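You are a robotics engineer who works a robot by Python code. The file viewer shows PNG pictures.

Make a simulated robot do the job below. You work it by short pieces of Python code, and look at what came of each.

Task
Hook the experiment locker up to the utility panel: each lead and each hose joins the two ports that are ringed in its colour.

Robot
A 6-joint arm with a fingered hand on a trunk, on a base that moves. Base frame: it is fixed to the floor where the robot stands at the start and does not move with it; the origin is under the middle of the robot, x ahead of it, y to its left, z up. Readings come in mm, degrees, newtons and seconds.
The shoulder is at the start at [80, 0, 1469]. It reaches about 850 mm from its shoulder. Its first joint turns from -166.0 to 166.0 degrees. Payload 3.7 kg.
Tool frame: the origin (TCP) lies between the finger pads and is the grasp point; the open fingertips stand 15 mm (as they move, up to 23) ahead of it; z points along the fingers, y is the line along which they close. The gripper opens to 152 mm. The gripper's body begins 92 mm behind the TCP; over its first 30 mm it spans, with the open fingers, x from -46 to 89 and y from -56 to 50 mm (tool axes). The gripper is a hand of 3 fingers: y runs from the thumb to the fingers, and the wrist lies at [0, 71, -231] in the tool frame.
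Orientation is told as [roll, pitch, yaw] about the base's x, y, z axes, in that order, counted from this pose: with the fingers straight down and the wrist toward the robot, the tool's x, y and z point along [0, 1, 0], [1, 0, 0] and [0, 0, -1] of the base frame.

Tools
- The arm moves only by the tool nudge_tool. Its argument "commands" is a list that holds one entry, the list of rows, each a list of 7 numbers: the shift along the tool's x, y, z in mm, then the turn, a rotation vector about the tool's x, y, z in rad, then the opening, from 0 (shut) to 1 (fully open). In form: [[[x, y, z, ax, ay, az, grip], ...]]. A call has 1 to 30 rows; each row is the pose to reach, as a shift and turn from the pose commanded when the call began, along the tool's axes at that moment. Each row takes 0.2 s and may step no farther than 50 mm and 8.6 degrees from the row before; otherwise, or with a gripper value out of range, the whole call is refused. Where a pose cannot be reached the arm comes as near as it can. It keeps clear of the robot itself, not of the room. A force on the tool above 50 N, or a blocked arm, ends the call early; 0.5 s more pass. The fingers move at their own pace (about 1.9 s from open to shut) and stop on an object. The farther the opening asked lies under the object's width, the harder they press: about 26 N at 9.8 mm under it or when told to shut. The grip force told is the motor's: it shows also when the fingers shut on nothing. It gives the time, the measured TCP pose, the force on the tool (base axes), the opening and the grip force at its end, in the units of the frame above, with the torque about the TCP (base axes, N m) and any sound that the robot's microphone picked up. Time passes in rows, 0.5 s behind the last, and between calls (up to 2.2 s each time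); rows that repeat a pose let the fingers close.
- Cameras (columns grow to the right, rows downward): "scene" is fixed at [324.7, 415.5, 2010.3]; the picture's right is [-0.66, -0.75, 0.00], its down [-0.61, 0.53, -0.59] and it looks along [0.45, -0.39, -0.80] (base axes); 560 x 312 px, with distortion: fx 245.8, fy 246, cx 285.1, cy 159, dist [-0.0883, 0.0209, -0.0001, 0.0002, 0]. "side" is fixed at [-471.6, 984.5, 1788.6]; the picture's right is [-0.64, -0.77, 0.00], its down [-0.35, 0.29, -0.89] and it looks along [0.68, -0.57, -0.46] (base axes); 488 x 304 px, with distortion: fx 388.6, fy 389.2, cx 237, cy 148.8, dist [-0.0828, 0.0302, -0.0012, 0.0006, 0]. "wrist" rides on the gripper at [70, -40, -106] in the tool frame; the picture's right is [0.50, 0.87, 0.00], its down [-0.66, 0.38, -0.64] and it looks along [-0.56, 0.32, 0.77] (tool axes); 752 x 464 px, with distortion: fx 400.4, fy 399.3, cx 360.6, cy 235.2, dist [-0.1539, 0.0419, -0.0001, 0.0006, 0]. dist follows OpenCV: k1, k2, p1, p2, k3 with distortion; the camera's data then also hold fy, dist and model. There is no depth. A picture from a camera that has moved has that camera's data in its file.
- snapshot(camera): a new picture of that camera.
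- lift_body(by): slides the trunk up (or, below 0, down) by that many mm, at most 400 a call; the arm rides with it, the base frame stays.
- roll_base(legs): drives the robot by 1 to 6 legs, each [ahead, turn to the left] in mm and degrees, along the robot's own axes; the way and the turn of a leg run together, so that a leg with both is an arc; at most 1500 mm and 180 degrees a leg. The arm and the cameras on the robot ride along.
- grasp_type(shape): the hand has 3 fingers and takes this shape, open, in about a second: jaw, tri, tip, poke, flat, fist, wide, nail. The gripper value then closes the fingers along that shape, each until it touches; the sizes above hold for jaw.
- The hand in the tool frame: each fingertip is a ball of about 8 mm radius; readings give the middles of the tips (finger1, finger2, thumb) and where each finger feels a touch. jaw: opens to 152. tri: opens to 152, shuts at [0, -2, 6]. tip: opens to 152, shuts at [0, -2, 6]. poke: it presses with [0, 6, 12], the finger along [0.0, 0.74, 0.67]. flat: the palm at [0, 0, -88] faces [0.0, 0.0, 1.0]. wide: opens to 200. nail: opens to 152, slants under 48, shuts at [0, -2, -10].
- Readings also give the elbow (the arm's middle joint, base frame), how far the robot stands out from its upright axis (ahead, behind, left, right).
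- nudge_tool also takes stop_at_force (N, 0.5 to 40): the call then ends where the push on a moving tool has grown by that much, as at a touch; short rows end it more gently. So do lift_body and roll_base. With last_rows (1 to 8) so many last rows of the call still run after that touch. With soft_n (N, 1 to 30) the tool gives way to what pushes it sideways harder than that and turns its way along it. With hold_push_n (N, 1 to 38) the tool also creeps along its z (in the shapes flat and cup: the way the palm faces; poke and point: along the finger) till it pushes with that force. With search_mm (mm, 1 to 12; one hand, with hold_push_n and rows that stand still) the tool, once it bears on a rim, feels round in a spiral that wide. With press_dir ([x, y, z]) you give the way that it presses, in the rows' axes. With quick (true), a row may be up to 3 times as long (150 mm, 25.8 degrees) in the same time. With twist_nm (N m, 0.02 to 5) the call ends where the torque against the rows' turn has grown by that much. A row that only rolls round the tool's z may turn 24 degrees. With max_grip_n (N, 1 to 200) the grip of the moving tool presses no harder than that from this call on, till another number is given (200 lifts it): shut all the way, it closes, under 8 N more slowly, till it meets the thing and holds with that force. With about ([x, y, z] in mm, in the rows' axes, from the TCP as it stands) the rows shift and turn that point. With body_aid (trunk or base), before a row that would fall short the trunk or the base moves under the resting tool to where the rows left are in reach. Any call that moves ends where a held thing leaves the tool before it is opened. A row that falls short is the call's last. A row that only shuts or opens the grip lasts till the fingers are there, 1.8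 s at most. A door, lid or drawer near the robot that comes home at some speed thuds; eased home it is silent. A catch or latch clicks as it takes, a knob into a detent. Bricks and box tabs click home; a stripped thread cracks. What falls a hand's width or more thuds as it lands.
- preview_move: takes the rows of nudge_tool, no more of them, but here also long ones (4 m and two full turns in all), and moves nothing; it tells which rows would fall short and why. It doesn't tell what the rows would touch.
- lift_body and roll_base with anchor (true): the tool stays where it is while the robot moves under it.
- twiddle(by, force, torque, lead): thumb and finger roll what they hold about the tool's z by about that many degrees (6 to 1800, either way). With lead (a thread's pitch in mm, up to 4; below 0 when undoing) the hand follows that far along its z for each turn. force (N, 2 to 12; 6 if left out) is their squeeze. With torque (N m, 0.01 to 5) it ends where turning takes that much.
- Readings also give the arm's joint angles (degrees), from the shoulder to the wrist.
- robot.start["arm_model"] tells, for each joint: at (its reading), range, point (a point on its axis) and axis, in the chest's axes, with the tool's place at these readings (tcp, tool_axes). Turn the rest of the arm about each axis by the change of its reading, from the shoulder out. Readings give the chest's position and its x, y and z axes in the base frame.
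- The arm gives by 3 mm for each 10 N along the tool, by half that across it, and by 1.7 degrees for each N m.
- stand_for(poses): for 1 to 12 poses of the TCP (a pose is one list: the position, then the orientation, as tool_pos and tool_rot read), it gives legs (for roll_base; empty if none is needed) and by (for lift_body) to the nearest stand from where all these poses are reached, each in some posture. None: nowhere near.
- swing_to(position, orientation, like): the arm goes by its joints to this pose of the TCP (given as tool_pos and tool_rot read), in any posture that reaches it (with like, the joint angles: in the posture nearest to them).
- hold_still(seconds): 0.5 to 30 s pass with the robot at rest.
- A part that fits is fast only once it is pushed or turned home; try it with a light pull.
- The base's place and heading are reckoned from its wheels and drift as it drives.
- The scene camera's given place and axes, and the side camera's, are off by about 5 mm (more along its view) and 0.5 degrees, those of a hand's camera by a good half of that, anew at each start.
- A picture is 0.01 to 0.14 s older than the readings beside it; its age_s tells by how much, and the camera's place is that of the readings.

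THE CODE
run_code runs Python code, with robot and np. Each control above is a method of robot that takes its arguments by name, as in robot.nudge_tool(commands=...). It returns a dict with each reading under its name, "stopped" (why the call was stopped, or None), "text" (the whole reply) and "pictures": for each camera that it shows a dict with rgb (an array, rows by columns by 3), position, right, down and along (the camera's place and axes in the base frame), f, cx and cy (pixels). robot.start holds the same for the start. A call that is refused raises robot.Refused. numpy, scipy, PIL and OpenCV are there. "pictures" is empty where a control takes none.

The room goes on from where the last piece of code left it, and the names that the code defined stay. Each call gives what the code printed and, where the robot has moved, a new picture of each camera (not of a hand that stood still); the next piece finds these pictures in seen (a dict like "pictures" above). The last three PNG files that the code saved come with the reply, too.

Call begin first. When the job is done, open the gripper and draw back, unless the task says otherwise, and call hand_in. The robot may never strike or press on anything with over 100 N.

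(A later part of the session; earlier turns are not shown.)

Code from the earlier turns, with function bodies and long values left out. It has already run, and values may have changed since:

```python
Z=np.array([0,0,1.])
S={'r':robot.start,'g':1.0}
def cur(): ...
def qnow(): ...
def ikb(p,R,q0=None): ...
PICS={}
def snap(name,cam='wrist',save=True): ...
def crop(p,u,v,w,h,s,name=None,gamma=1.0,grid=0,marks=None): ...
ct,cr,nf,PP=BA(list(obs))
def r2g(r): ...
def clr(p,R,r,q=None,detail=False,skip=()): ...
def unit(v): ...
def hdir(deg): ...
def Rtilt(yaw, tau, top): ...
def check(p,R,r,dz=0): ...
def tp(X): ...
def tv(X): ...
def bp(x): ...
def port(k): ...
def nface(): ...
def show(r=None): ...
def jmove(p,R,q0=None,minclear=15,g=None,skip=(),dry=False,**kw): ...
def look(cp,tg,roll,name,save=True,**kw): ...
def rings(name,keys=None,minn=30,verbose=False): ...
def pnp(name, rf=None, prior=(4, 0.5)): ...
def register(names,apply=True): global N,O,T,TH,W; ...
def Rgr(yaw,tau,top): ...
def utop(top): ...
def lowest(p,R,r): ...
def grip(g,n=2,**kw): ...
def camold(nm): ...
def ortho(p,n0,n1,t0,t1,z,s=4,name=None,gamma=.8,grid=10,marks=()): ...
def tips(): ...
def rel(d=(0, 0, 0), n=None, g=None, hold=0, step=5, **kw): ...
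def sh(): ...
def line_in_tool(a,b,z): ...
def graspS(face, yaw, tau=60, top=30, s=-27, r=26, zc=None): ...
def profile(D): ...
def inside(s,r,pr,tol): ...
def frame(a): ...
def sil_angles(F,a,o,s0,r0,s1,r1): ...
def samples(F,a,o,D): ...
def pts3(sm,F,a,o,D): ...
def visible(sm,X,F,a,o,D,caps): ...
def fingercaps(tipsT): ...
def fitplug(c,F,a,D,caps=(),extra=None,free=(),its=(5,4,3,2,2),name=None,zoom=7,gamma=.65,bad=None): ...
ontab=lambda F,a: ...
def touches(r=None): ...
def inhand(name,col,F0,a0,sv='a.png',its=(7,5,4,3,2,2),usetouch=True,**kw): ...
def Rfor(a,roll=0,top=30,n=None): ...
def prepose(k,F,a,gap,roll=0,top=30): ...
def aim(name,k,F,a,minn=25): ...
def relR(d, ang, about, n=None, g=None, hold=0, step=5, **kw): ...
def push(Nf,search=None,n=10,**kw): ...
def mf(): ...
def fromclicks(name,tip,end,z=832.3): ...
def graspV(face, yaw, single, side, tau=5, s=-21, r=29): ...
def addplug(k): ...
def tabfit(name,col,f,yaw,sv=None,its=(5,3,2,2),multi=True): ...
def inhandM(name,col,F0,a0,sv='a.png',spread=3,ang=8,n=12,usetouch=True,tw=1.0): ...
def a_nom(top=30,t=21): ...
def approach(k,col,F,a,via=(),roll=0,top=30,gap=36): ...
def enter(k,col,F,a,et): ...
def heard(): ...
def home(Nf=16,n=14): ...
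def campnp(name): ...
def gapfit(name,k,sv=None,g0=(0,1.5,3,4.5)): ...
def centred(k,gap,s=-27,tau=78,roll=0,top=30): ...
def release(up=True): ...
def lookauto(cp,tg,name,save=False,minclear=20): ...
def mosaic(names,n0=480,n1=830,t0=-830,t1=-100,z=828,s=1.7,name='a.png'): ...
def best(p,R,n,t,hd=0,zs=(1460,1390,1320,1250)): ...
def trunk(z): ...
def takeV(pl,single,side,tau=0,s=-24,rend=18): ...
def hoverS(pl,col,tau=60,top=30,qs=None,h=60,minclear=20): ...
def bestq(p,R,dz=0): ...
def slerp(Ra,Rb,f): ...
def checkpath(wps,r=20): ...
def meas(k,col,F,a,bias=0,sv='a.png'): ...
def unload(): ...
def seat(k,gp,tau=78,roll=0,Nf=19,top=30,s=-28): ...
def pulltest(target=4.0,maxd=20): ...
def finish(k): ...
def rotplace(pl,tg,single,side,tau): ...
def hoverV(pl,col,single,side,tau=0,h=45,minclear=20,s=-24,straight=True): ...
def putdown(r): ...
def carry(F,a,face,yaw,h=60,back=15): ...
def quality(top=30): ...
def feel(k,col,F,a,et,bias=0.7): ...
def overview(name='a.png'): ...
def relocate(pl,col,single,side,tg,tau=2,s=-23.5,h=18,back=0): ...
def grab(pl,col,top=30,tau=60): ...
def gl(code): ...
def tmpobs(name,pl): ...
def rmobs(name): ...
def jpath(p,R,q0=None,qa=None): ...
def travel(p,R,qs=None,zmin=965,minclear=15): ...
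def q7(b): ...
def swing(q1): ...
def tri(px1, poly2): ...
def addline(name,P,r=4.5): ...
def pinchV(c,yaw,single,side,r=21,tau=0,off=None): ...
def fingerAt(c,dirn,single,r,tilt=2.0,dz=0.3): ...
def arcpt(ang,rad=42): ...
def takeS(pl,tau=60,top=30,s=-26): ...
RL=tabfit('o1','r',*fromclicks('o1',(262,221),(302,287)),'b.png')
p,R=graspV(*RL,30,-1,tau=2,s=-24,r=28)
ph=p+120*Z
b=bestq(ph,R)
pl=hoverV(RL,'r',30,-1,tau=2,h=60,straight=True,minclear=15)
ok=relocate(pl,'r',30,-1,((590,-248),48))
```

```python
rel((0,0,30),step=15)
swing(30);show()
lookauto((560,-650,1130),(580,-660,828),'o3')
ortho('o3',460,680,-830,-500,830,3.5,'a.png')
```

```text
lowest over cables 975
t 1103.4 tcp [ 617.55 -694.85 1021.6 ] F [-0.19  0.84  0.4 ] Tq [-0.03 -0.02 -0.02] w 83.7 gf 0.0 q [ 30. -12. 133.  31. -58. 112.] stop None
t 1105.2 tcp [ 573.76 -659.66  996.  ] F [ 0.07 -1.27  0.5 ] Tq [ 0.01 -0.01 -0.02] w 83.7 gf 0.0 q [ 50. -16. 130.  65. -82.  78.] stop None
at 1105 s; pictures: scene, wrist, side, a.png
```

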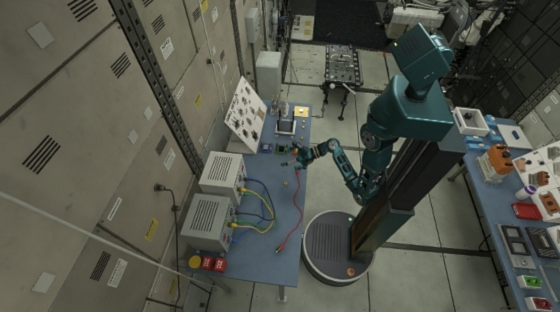

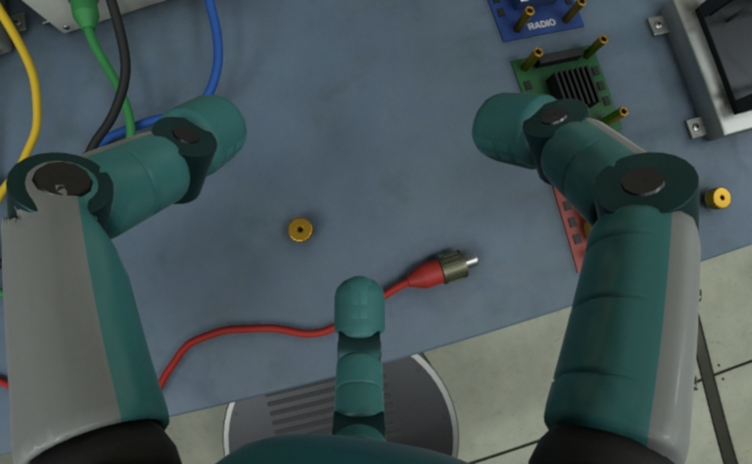

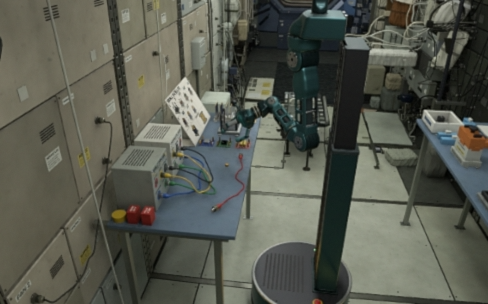

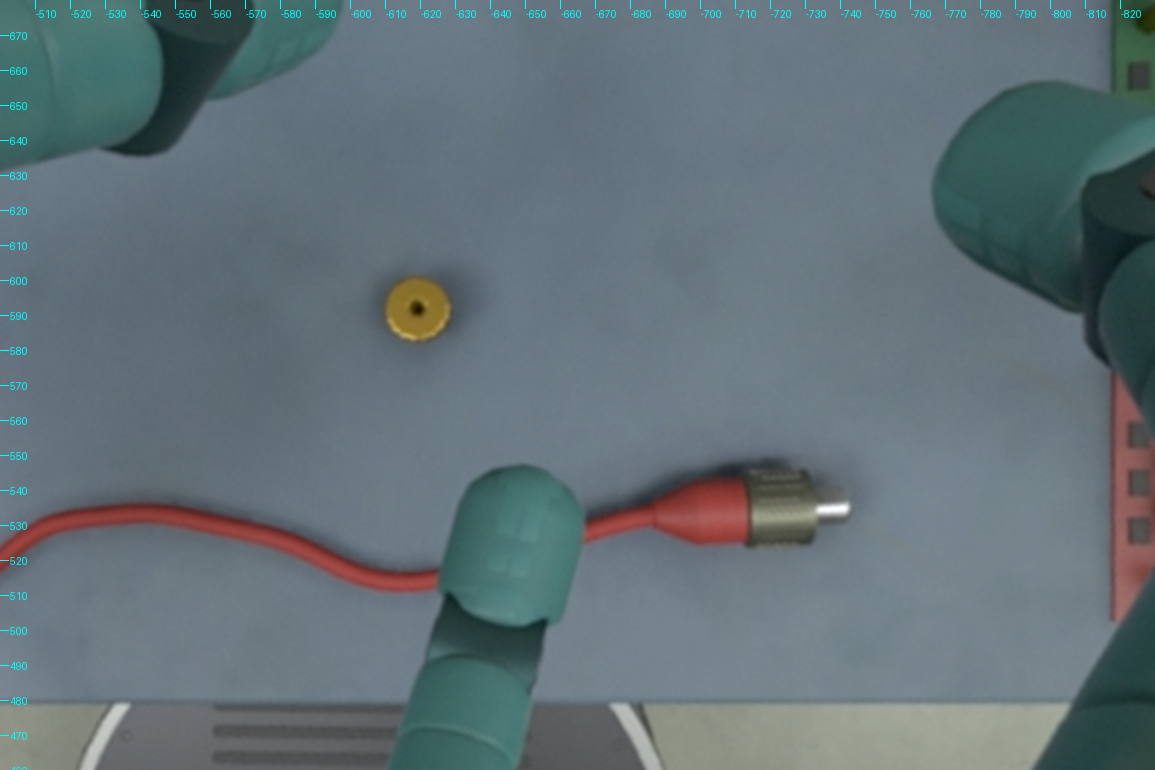

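```python
RRp=tabfit('o3','r',(534.5,-732),-87,'c.png');print(RRp)
p,R=graspS(*RRp,tau=60,top=30,r=27);print(bestq(p,R),clr(p,R,27,qnow()*0+q7(bestq(p,R)),detail=True))
grip(r2g(27),2)
ph=p+bp([15,0,110])-bp([0,0,0]);b=bestq(ph,R);print(b,jmove(ph,R,q7(b),dry=True))
travel(ph,R,q7(b),zmin=900,minclear=20);show()
pl=hoverS(RRp,'r',h=70,minclear=15);print(pl)
```

```text
r [ 535.67 -730.41  832.08] -86.4 pitch 0.9 106 0.83
(array([ 535.67, -730.41]), np.float64(-86.3984012348984))
(29, [2, -15, 98, -37, -47, 143]) {'table': (-0.4, 15), 'nut': (16.7, 20)}
(27, [1, -13, 120, -29, -68, 127]) (np.float64(65.3), array([  1.34, -13.19,   0.  , 120.35, -28.76, -67.53, 127.01]))
lowest over cables 891
Traceback (most recent call last):
  File "code183", line 5, in <module>
    travel(ph,R,q7(b),zmin=900,minclear=20);show()
    ~~~~~~^^^^^^^^^^^^^^^^^^^^^^^^^^^^^^^^^
  File "code143", line 10, in travel
    print('lowest over cables',round(lo));assert lo>zmin
                                                 ^^^^^^^
AssertionError
at 1107 s; pictures: scene, wrist, side, c.png
```

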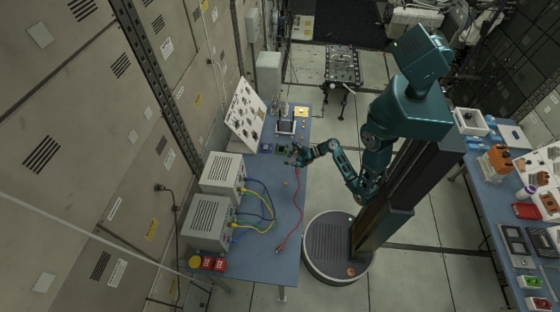

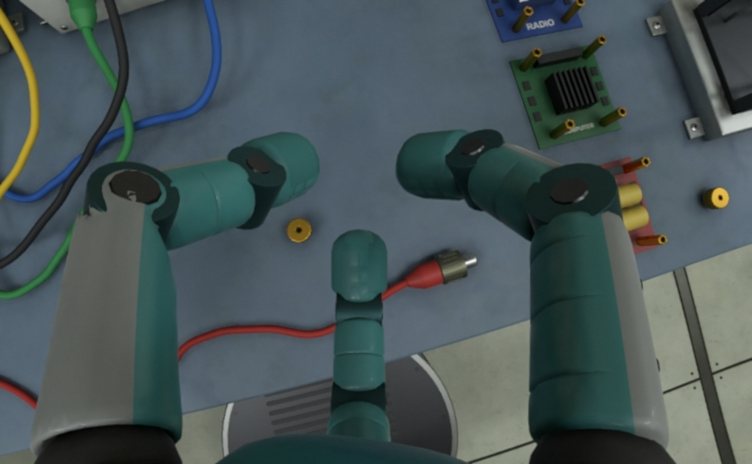

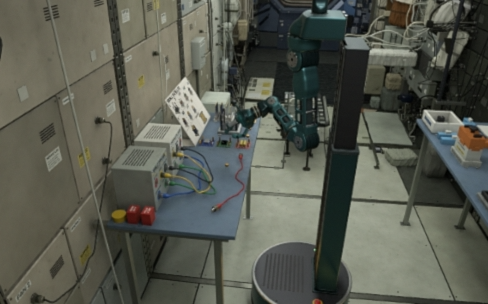

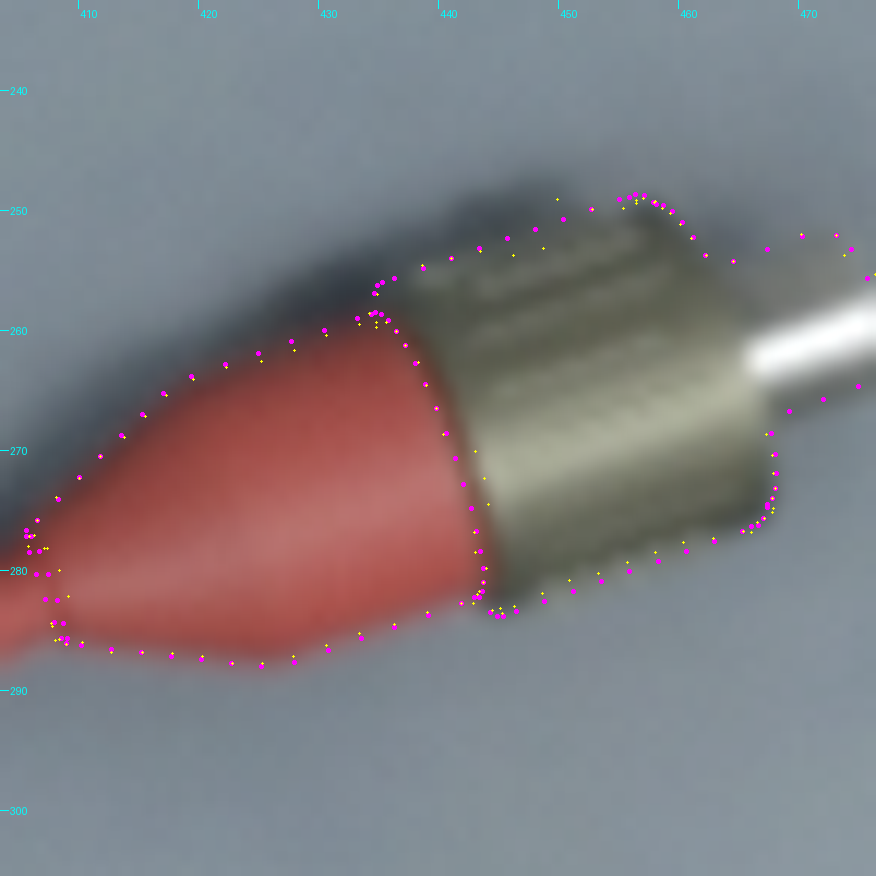

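```python
travel(ph,R,q7(b),zmin=880,minclear=30);show()
pl=hoverS(RRp,'r',h=70,minclear=15);print(pl)
```

```text
lowest over cables 891
t 1110.9 tcp [ 547.61 -702.96  954.  ] F [-0.57  0.11 -0.3 ] Tq [-0.03 -0.01 -0.01] w 37.4 gf 0.0 q [  1. -13. 119. -29. -67. 128.] stop None
grasp (29, [1, -15, 98, -37, -47, 143]) {'table': (-0.4, 15), 'nut': (16.7, 20)}
t 1111.8 tcp [ 534.63 -706.51  914.7 ] F [ 1.   -0.23  0.4 ] Tq [-0.01  0.03 -0.02] w 37.8 gf 0.0 q [  2. -16. 113. -31. -58. 132.] stop None
t 1113.2 tcp [ 535.23 -704.49  864.1 ] F [ 0.06  0.22 -1.3 ] Tq [-0.03  0.03 -0.01] w 37.8 gf 0.0 q [  2. -15. 101. -35. -49. 140.] stop None
r [ 536.26 -729.    832.66] -86.6 pitch 0.3 78 0.82
(array([ 536.26, -729.  ]), np.float64(-86.6486806837952))
at 1113 s; pictures: scene, wrist, side, a.png
```

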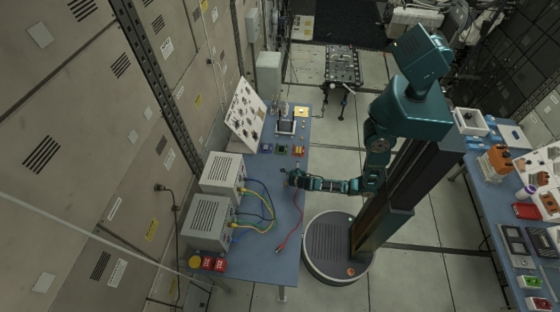

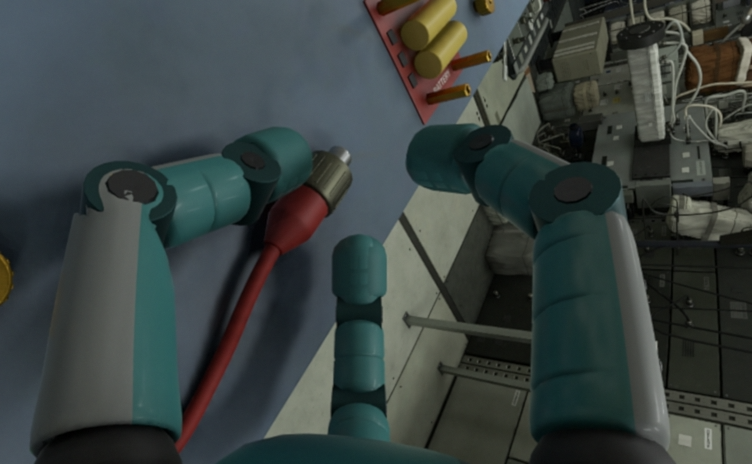

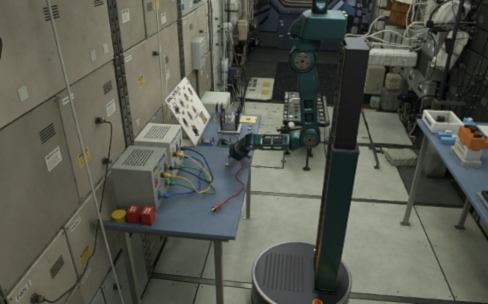

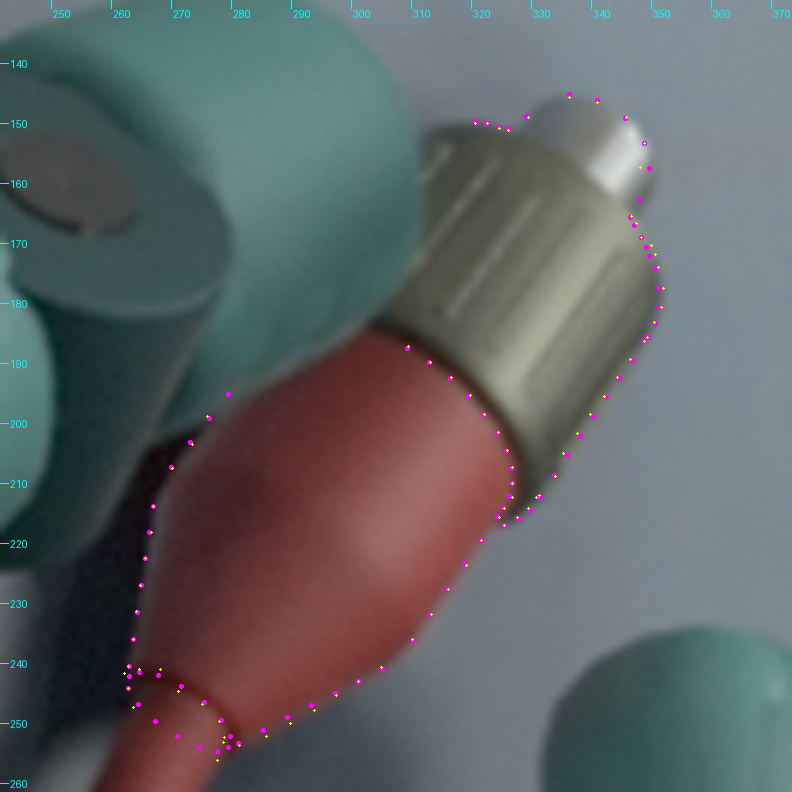

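```python
res=grab(pl,'r');print(res)
if res:
    F,a=res
    for roll in (0,-15,15):
        pe,Re=prepose('Lr',F,a,0,roll);print(roll,bestq(pe,Re),clr(pe,Re,20,None,True))
```

```text
t 1116.6 tcp [ 535.77 -705.24  843.4 ] F [-0.56 -0.17  5.5 ] Tq [-0.01 -0.01  0.  ] w 37.5 gf 0.0 q [  2. -14.  96. -39. -46. 144.] stop None
   | mean force: [-0.08, 0.27, 4.71]
   | touch: [-, [-30.9, 12.3, 11.1], [-5.6, -27.9, 15.1]]
   tips [[22.4, 14.2, 5.5], [-22.9, 13.1, 6.4], [-0.3, -25.5, 6.2]] z [863.69 828.59 829.12]
t 1118.7 tcp [ 533.93 -705.34  840.6 ] F [0.13 0.29 2.4 ] Tq [ 0.05  0.05 -0.01] w 28.6 gf 0.7 q [  2. -14.  95. -38. -45. 144.] stop None
   | mean force: [-0.21, 0.02, 2.93]
   | touch: [-, [-39.9, 15.2, -4.5], [-4.0, -19.3, 11.0]]
t 1123.2 tcp [ 533.02 -704.26  840.5 ] F [0.47 0.38 1.7 ] Tq [-0.02  0.04 -0.01] w 25.6 gf 11.3 q [  2. -14.  95. -39. -45. 144.] stop None
   | mean force: [-0.25, -0.2, 1.38]
   | touch: [[5.3, 3.7, 8.5], [-12.0, 5.1, 3.9], [-1.6, -14.1, 4.1]]
   tips [[9.4, 4.9, 1.5], [-16.0, 9.3, 5.2], [-0.1, -18.9, 4.8]] z [848.93 829.96 829.81]
{'top': 10.6, 'pair': 32.4, 'drop': 20.0, 'nt': 3}
t 1130.2 tcp [ 533.36 -705.23  878.6 ] F [ 0.65 -0.18 -0.6 ] Tq [-0.02 -0.01  0.  ] w 25.7 gf 15.7 q [  2. -16. 105. -34. -52. 138.] stop None
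   | mean force: [0.05, -0.07, -0.34]
   | touch: [[4.2, 2.7, 5.9], [-12.1, 4.7, 4.1], [-0.5, -14.1, 3.9]]
   tips [[9.4, 4.9, 1.5], [-15.4, 9.3, 3.8], [-0.1, -18.9, 4.8]] z [887.03 869.18 867.94]
{'top': 10.6, 'pair': 32.1, 'drop': 19.7, 'nt': 3}
good hold True
F [ 3.37  1.15 27.52] a [0.35 0.19 0.92] off z 23.2 toward 29 {'n': 44, 'rms': 0.9344817699151721, 'sd': array([0.19, 0.12, 0.38, 0.41, 0.21])} touch s,r [(-19.3, 9.9), (-26.2, 10.7), (-25.9, 11.5)]
(array([ 3.37,  1.15, 27.52]), array([0.35, 0.19, 0.92]))
0 (37, [24, 12, 86, 50, -78, 12]) {'locker': (4.3, 8), 'Lk': (13.7, 23), 'cK2': (4.5, 21)}
-15 (41, [19, 10, 92, 35, -74, 13]) {'locker': (4.3, 8), 'Lb': (38.7, 24), 'Lk': (18.3, 23), 'cK2': (3.4, 21)}
15 (34, [29, 15, 78, 63, -81, 12]) {'locker': (4.2, 8), 'Lk': (13.6, 23), 'cK2': (10.6, 22)}
at 1130 s; pictures: scene, wrist, side, b.png
```

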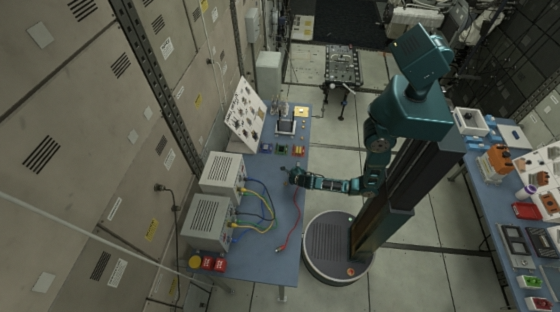

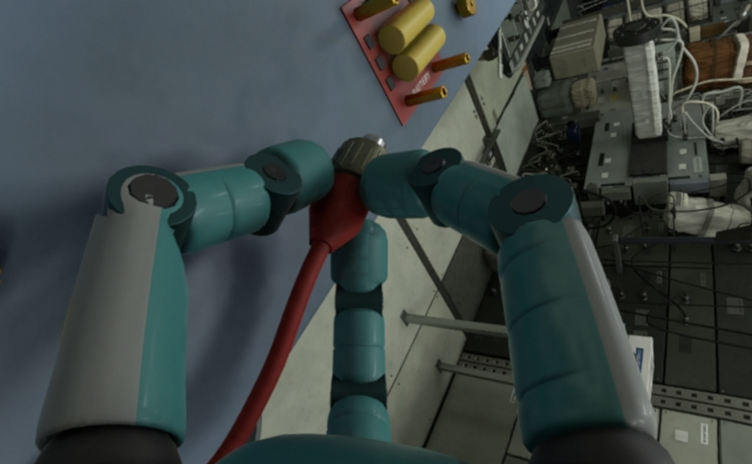

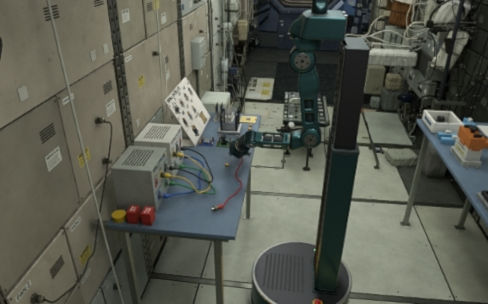

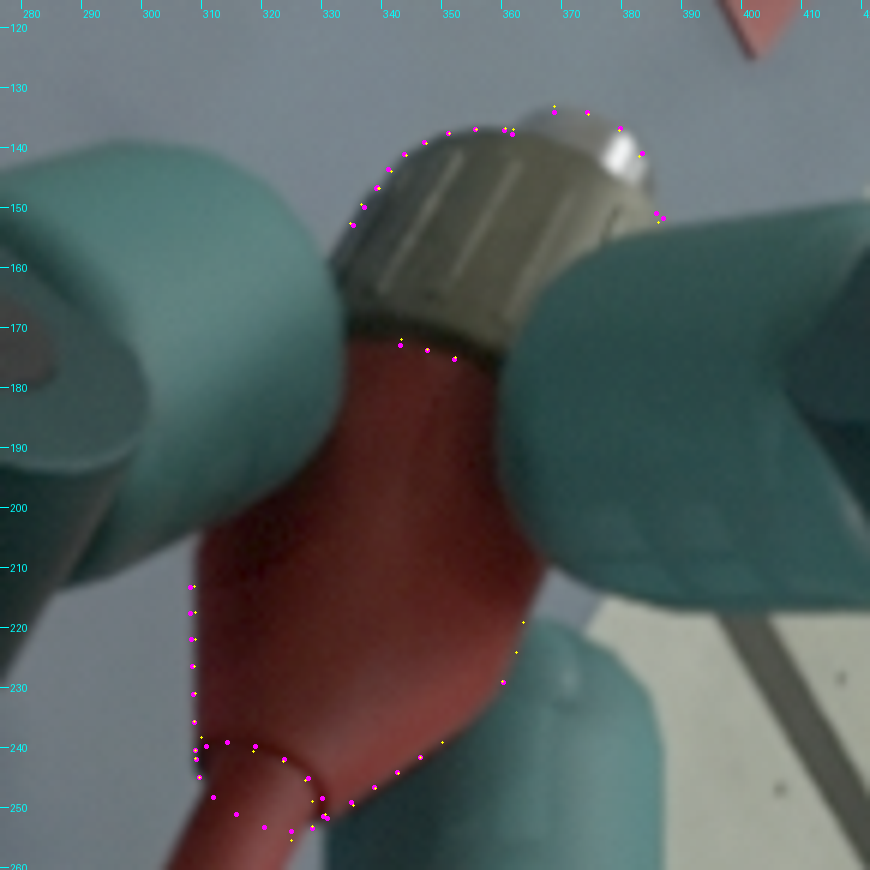

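```python
F,a=res
pc,Rcur=cur();pp,Rp=prepose('Lr',F,a,50)
via=[(bp([550,-695,935]),slerp(Rcur,Rp,0.02)),(bp([595,-680,985]),slerp(Rcur,Rp,0.2)),(bp([655,-650,1000]),slerp(Rcur,Rp,0.55)),(bp([710,-628,990]),slerp(Rcur,Rp,0.9)),(bp([728,-618,968]),Rp)]
c=checkpath(via+[(pp,Rp)])
print(S['r']['chest position'])
```

```text
path clear 18.6 (array([ 743.34, -614.6 ,  949.32]), {'cK2': (18.6, 23)}) margin 3 max step 8 end [ 28.   4.  96.  50. -83.  12.]
[480.5, -263.6, 1401.8]
at 1130 s; pictures: none, as the robot has not moved
```

```python
out=approach('Lr','r',F,a,via=via)
if out: F,a,et=out;print(F,a,et,np.linalg.norm(F-ct));quality()
```

```text
at port [ 24.23  12.03   0.    85.96  49.6  -78.14  12.31] 0.0 {'locker': (4.3, 8), 'Lk': (13.7, 23), 'cK2': (4.5, 21)}
t 1137.7 tcp [ 756.91 -616.26  949.7 ] F [-0.11  0.63 -0.3 ] Tq [-0.01 -0.    0.02] w 25.6 gf 16.1 q [ 27.   7.  93.  50. -81.  12.] stop None
   | touch: [[3.5, 2.1, 5.7], [-11.3, 4.8, 3.9], [-0.5, -13.6, 3.7]]
   tips [[9.0, 4.9, 2.9], [-14.9, 9.4, 3.7], [0.1, -19.1, 4.3]] z [957.94 940.76 939.25]
F [ 3.01  1.4  27.38] a [0.31 0.19 0.93] off z 21.2 toward 31 {'n': 38, 'rms': 0.9781429372447321, 'sd': array([0.2 , 0.13, 0.41, 0.42, 0.24])} touch s,r [(-19.9, 8.6), (-25.7, 10.4), (-26.0, 11.1)]
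rings ['Lb', 'Lr'] corr [0.22 0.5  0.28 0.06 0.1  0.18] 
 face->port [36.54  0.62 -0.56]  tip->port [26.55  0.71 -0.15]  turn needed [ 0.01 -2.4   0.79]
F [ 3.2   0.99 27.42] a [0.32 0.18 0.93] off z 21.2 toward 29 {'n': 43, 'rms': 0.9734713914155633, 'sd': array([0.19, 0.12, 0.36, 0.36, 0.2 ])} touch s,r [(-20.2, 9.4), (-27.1, 11.1), (-25.2, 10.4)]
rings ['Lr'] corr [-0.28 -0.74 -1.51  0.01  0.04 -0.01] 
 face->port [15.98 -0.55  0.58]  tip->port [ 5.98 -0.63  0.56]  turn needed [-0.    0.1  -0.23]
[ 3.2   0.99 27.42] [0.32 0.18 0.93] [ 5.98 -0.63  0.56] 155.07687650640628
{'top': 10.2, 'pair': 32.2, 'drop': 19.1, 'nt': 3}
at 1139 s; pictures: scene, wrist, side, a.png
```

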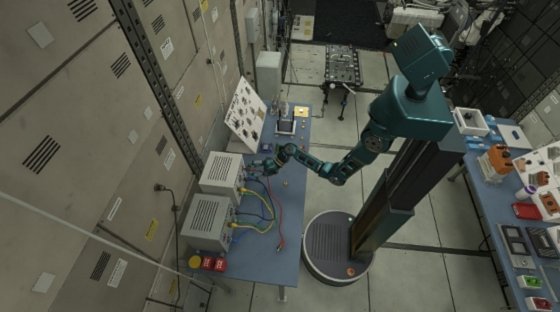

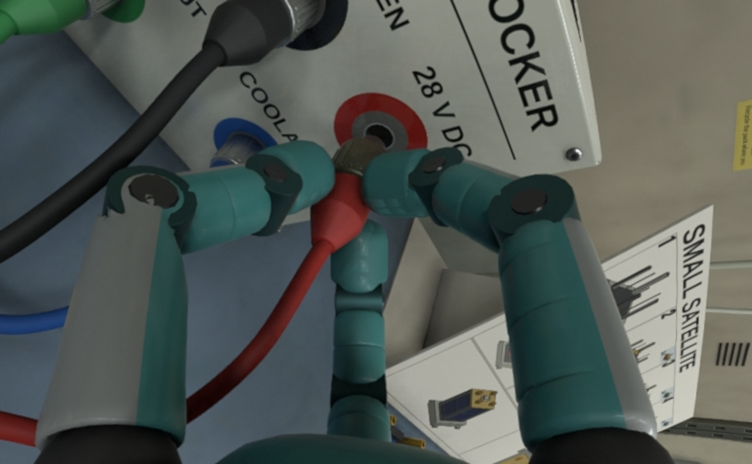

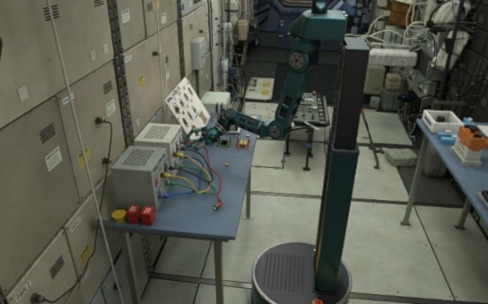

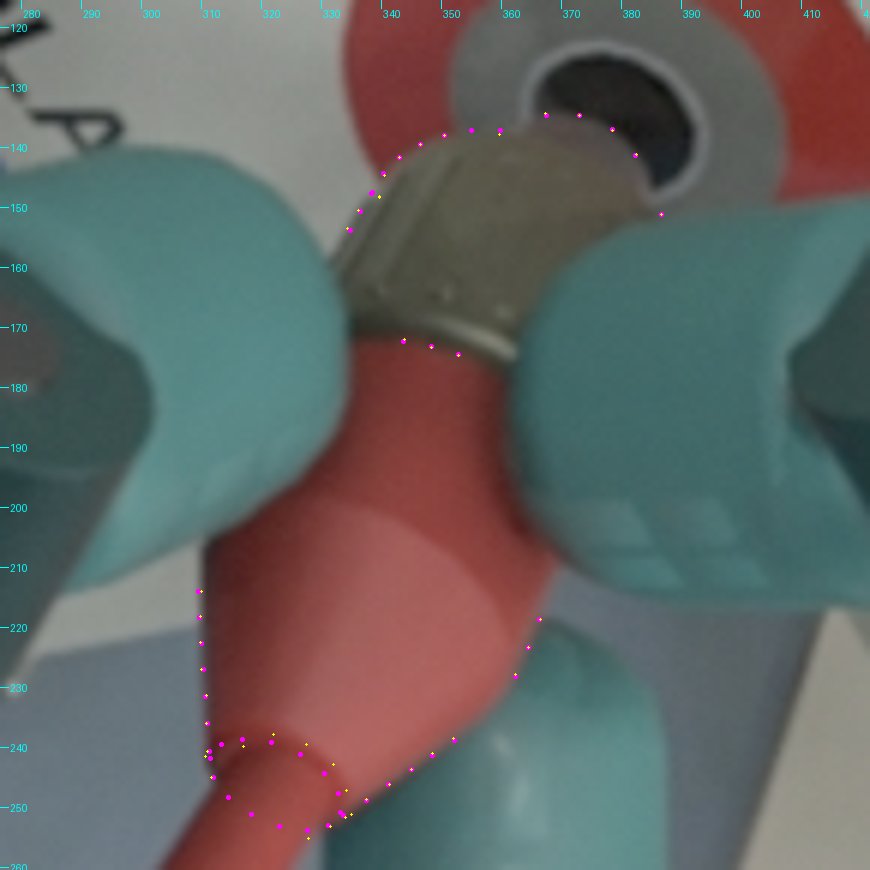

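```python
F,a,et=feel('Lr','r',F,a,et,bias=0.8)
if et[0]<-0.9:
    push(11,n=12);sh();h=heard();print(h)
    F,a,et=meas('Lr','r',F,a,0.7);quality()
```

```text
F [ 3.24  0.91 27.26] a [0.31 0.18 0.93] off z 20.9 toward 30 {'n': 42, 'rms': 0.8812076980731492, 'sd': array([0.21, 0.12, 0.4 , 0.39, 0.19])} touch s,r [(-20.6, 9.2), (-26.2, 10.8), (-25.7, 11.5)]
rings ['Lr'] corr [-0.06 -0.47 -0.59 -0.    0.01 -0.02] 
 face->port [13.61  0.4   0.13]  tip->port [3.61 0.33 0.18]  turn needed [ 0.   -0.28 -0.13]
t 1144.2 tcp [ 784.48 -614.1   950.5 ] F [-1.25 -0.49 -2.2 ] Tq [ 0.03  0.04 -0.02] w 25.6 gf 22.9 q [ 25.  11.  86.  51. -77.   9.] stop stopped in row 16: the force on the tool changed by as much as was asked; the commanded pose now lies on the row's line, as far along as the tool got
   | touch: [[4.4, 1.7, 4.6], [-12.8, 5.5, 3.1], [-1.1, -13.2, 3.4]]
   | stopped in row 16: the force on the tool changed by as much as was asked; the commanded pose now lies on the row's line, as far along as the tool got
F [ 1.62  0.52 27.28] a [0.26 0.16 0.95] off z 17.6 toward 33 {'n': 38, 'rms': 0.8279557254455518, 'sd': array([0.22, 0.13, 0.42, 0.36, 0.19])} touch s,r [(-20.7, 9.7), (-25.9, 12.1), (-25.7, 10.3)]
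rings [] corr None 
 face->port [ 8.19  0.14 -0.49]  tip->port [-1.79  0.24  0.16]  turn needed [ 0.02 -3.71  0.83]
{'top': 9.2, 'pair': 32.1, 'drop': 17.9, 'nt': 3}
t 1147.2 tcp [ 788.99 -612.51  952.6 ] F [-10.54  -0.23  -1.1 ] Tq [-0.02  0.1  -0.02] w 25.6 gf 23.2 q [ 25.  11.  85.  51. -77.  10.] stop None
   | mean force: [-6.58, -5.59, -1.42]
   | touch: [[4.5, 2.0, 3.4], [-12.2, 4.7, 2.5], [-0.7, -14.4, 4.0]]
   tips [[7.9, 4.8, 2.1], [-14.9, 9.4, 3.7], [0.3, -18.9, 4.3]] z [960.42 943.64 942.44]
[]
F [ 0.98  0.22 26.19] a [0.22 0.17 0.96] off z 16.0 toward 37 {'n': 39, 'rms': 0.9474750046789933, 'sd': array([0.26, 0.18, 0.45, 0.4 , 0.26])} touch s,r [(-20.8, 10.0), (-24.9, 11.5), (-24.1, 11.3)]
rings [] corr None 
 face->port [ 6.62 -0.51 -1.58]  tip->port [-3.33 -0.22 -0.59]  turn needed [ 0.02 -5.68  1.9 ]
{'top': 9.2, 'pair': 32.1, 'drop': 17.9, 'nt': 3}
at 1147 s; pictures: scene, wrist, side, a.png
```

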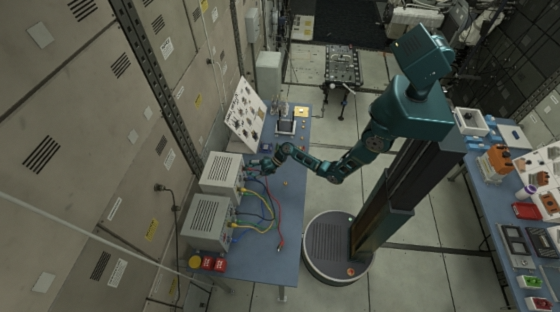

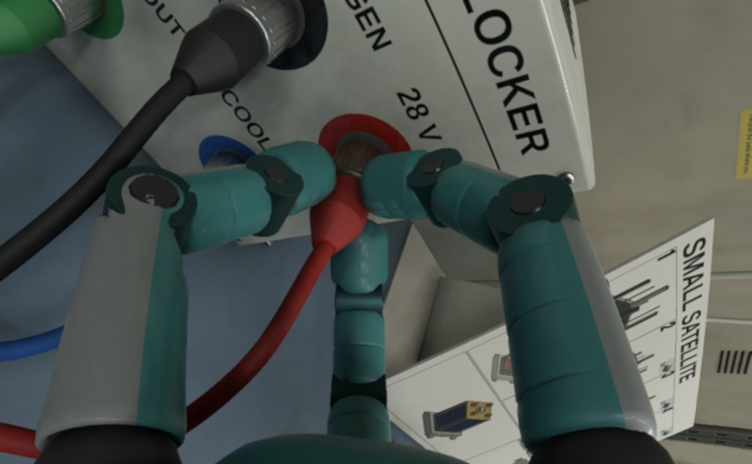

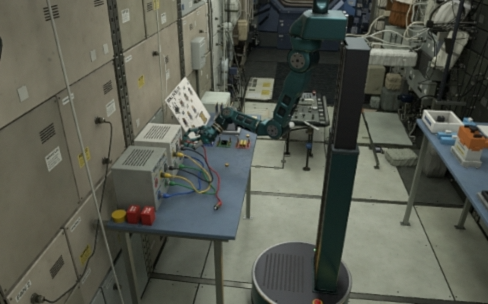

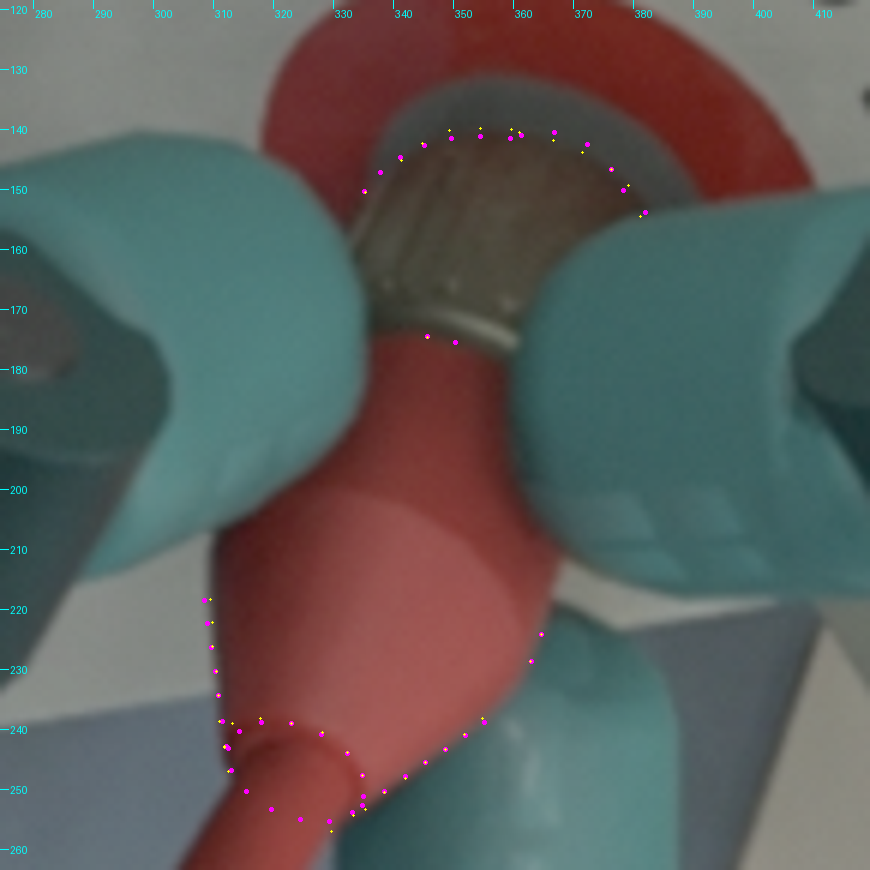

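```python
push(17,n=12);sh();h=heard();print(h);quality()
snap('i4',save=False);crop(PICS['i4'],350,190,130,150,6,'a.png',0.6,10)
```

```text
t 1150.1 tcp [ 790.32 -613.43  952.2 ] F [-16.09   0.32  -1.1 ] Tq [-0.02  0.13  0.02] w 26.8 gf 22.6 q [ 25.  12.  84.  51. -77.  10.] stop None
   | mean force: [-11.88, -10.05, -0.92]
   | touch: [[3.8, 2.2, 4.4], [-11.9, 4.8, 2.7], [-0.5, -12.7, 3.1]]
   tips [[7.9, 4.8, 2.1], [-15.6, 9.7, 3.4], [0.3, -18.9, 4.3]] z [960.01 942.96 942.  ]
[]
{'top': 9.2, 'pair': 32.7, 'drop': 18.2, 'nt': 3}
at 1150 s; pictures: scene, wrist, side, a.png
```

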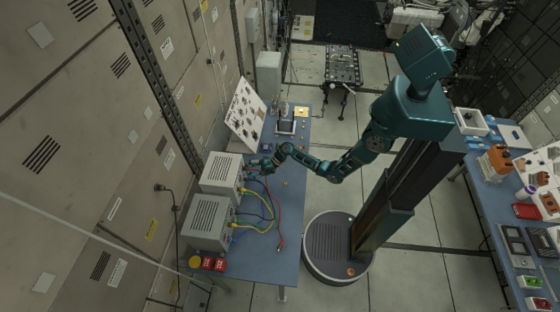

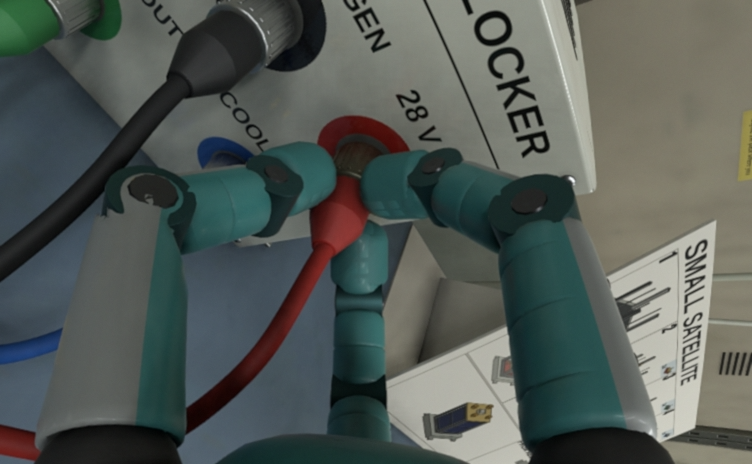

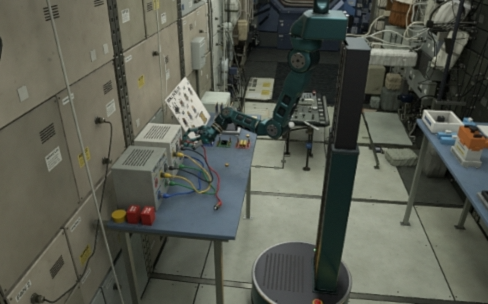

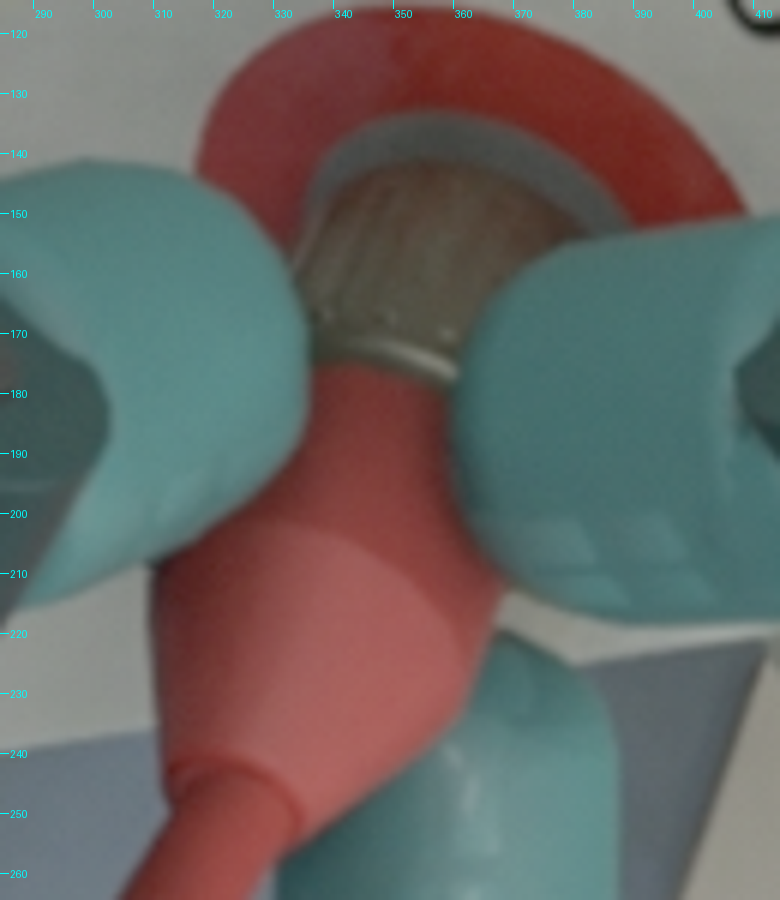

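```python
p,R=centred('Lr',4,s=-28);q,e=ikb(p,R);print(q,e,clr(p,R,27,q,True))
if e<1 and clr(p,R,27,q)>-3:
    unload();grip(r2g(25),2);show()
    snap('m2',save=False);gp=gapfit('m2','Lr','b.png',g0=(3,4.5,6))
    if 2<gp<7: h=seat('Lr',gp);print(h)
```

```text
[ 26.41   8.57   0.    80.02  59.98 -68.94  -5.5 ] 0.00036968824116714817 {'locker': (16.4, 8), 'Lb': (39.5, 25), 'Lk': (17.9, 24), 'cK2': (0.8, 21)}
t 1154.8 tcp [ 788.92 -613.79  952.1 ] F [-1.61  2.25 -2.6 ] Tq [-0.    0.03  0.01] w 26.0 gf 22.8 q [ 25.  11.  86.  51. -77.   9.] stop None
   | mean force: [-2.38, 0.12, -2.98]
   | touch: [[3.9, 2.1, 3.2], [-11.8, 5.2, 2.8], [-0.7, -13.2, 4.2]]
t 1155.9 tcp [ 789.39 -614.61  952.7 ] F [ 0.47  0.38 -1.1 ] Tq [-0.01 -0.    0.02] w 33.5 gf 0.0 q [ 25.  11.  86.  51. -77.   9.] stop None
   | mean force: [-1.49, 0.04, -1.67]
   | touch: [-, -, [-1.5, -15.1, 2.6]]
Lr gap etc [ 4.17  0.1  -0.54] axis [ 1.   -0.01 -0.06] 48 0.92
[ 782.94 -614.    942.72] [ 26.68   8.13   0.    80.94  60.   -69.34  -5.35] 0.0 {'locker': (16.6, 8), 'Lb': (39.6, 25), 'Lk': (18.0, 24), 'cK2': (0.8, 21)}
off [ 0.9   0.64 -0.4 ]
t 1161.3 tcp [ 784.81 -612.53  944.1 ] F [0.32 0.65 0.2 ] Tq [-0.01 -0.06 -0.01] w 17.5 gf 14.1 q [ 26.   8.  80.  60. -69.  -6.] stop None
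   | mean force: [0.44, 0.43, 0.44]
   | touch: [[9.3, 6.1, 6.9], [-10.4, 4.3, 6.4], [-1.8, -12.4, 5.8]]
   tips [[13.5, 7.9, 6.0], [-14.1, 8.0, 5.9], [0.4, -17.1, 6.3]] z [958.17 934.8  934.83]
t 1164.3 tcp [ 792.29 -613.18  943.3 ] F [-18.12  -1.5    2.  ] Tq [-0.03 -0.04  0.02] w 20.0 gf 23.0 q [ 26.  10.  77.  60. -68.  -6.] stop None
   | mean force: [-10.45, -9.97, 2.07]
   | touch: [[7.6, 5.6, 5.2], [-10.0, 4.6, 4.6], [-1.2, -11.1, 5.4]]
   | heard: snap
   tips [[13.2, 6.4, 4.5], [-14.0, 8.2, 5.3], [0.4, -16.8, 4.8]] z [956.68 934.25 934.52]
['heard: snap']
at 1164 s; pictures: scene, wrist, side, b.png, a.png
```

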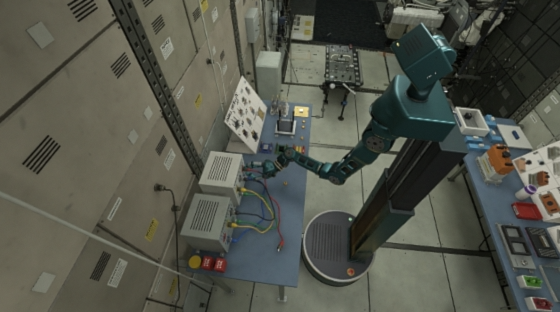

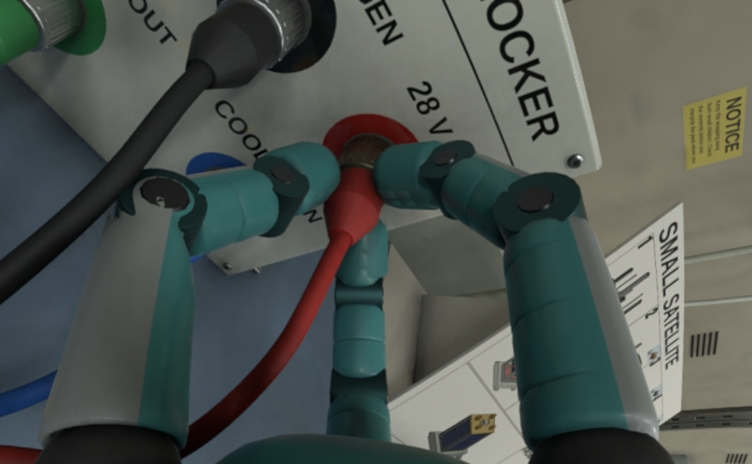

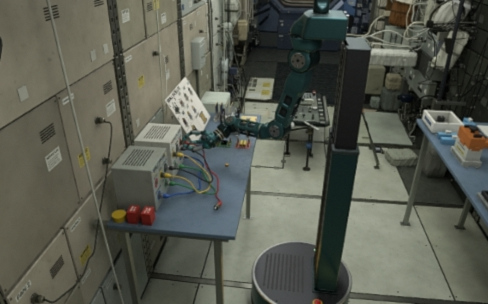

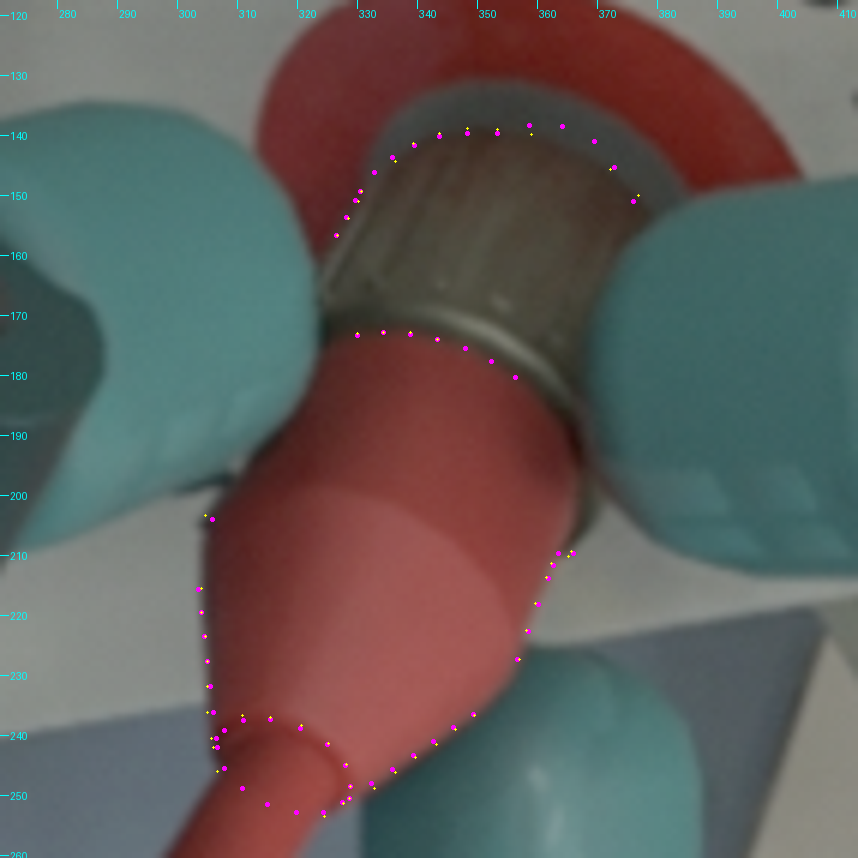

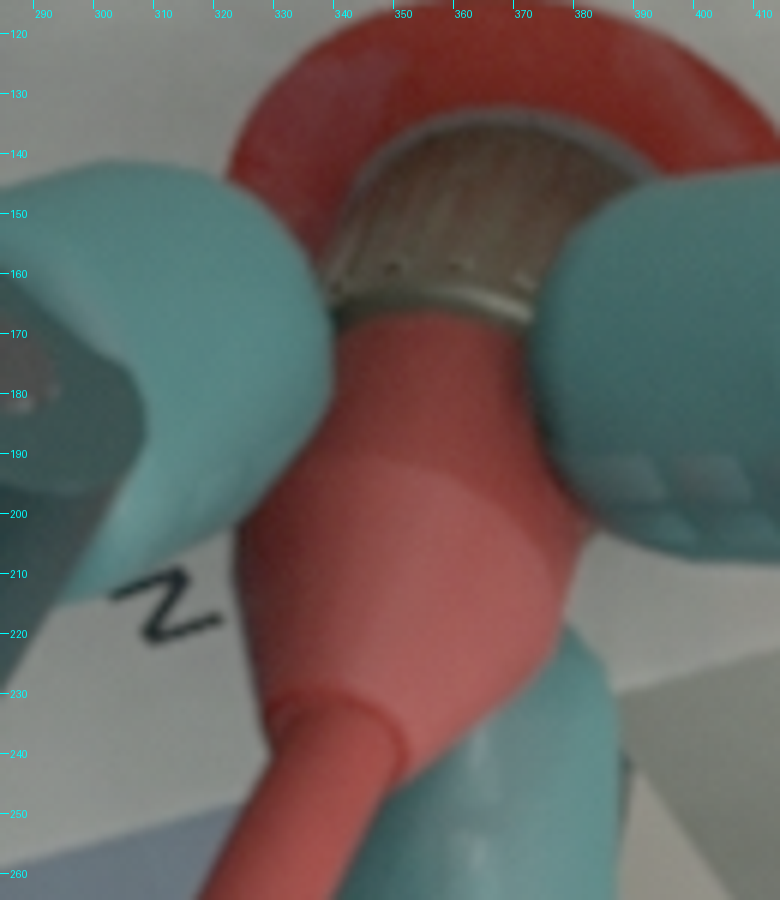

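```python
ok=pulltest();print('holds',ok)
if ok:
    release();snap('m2',save=False);gapfit('m2','Lr','a.png',g0=(0,1.5));addplug('Lr')
    r=rel((-10,-8,20),step=6,stop_at_force=4);show()
    r=rel((-30,-22,45),step=10,stop_at_force=4);show()
```

```text
[(3.0, -14.9, 792.2), (6.0, -9.3, 791.9), (9.0, -4.0, 791.7), (12.0, -0.5, 789.9), (13.8, 3.4, 789.7), (14.4, 3.9, 789.7), (15.0, 5.2, 789.6)]
holds True
t 1173.4 tcp [ 789.43 -614.11  943.  ] F [-0.47  0.82  0.7 ] Tq [-0.    0.01  0.06] w 45.2 gf 0.0 q [ 26.   9.  78.  60. -68.  -6.] stop None
   | mean force: [0.22, -0.07, 0.18]
t 1176.4 tcp [ 762.54 -614.32  964.  ] F [-0.25 -0.58  0.3 ] Tq [ 0.01 -0.01 -0.01] w 46.9 gf 0.1 q [ 28.   5.  89.  59. -73.  -2.] stop None
Lr gap etc [ 0.06 -0.38  0.01] axis [ 1.   -0.03  0.01] 87 0.95
t 1177.7 tcp [ 751.28 -620.89  984.8 ] F [ 0.66 -0.46  0.6 ] Tq [ 0.    0.   -0.01] w 46.9 gf 0.0 q [ 30.   4.  95.  58. -77.   1.] stop None
t 1180.5 tcp [ 721.94 -643.48 1030.3 ] F [ 0.66 -0.46  0.  ] Tq [-0.01 -0.01 -0.01] w 46.9 gf 0.0 q [ 37.   2. 106.  59. -88.   6.] stop None
at 1180 s; pictures: scene, wrist, side, a.png
```

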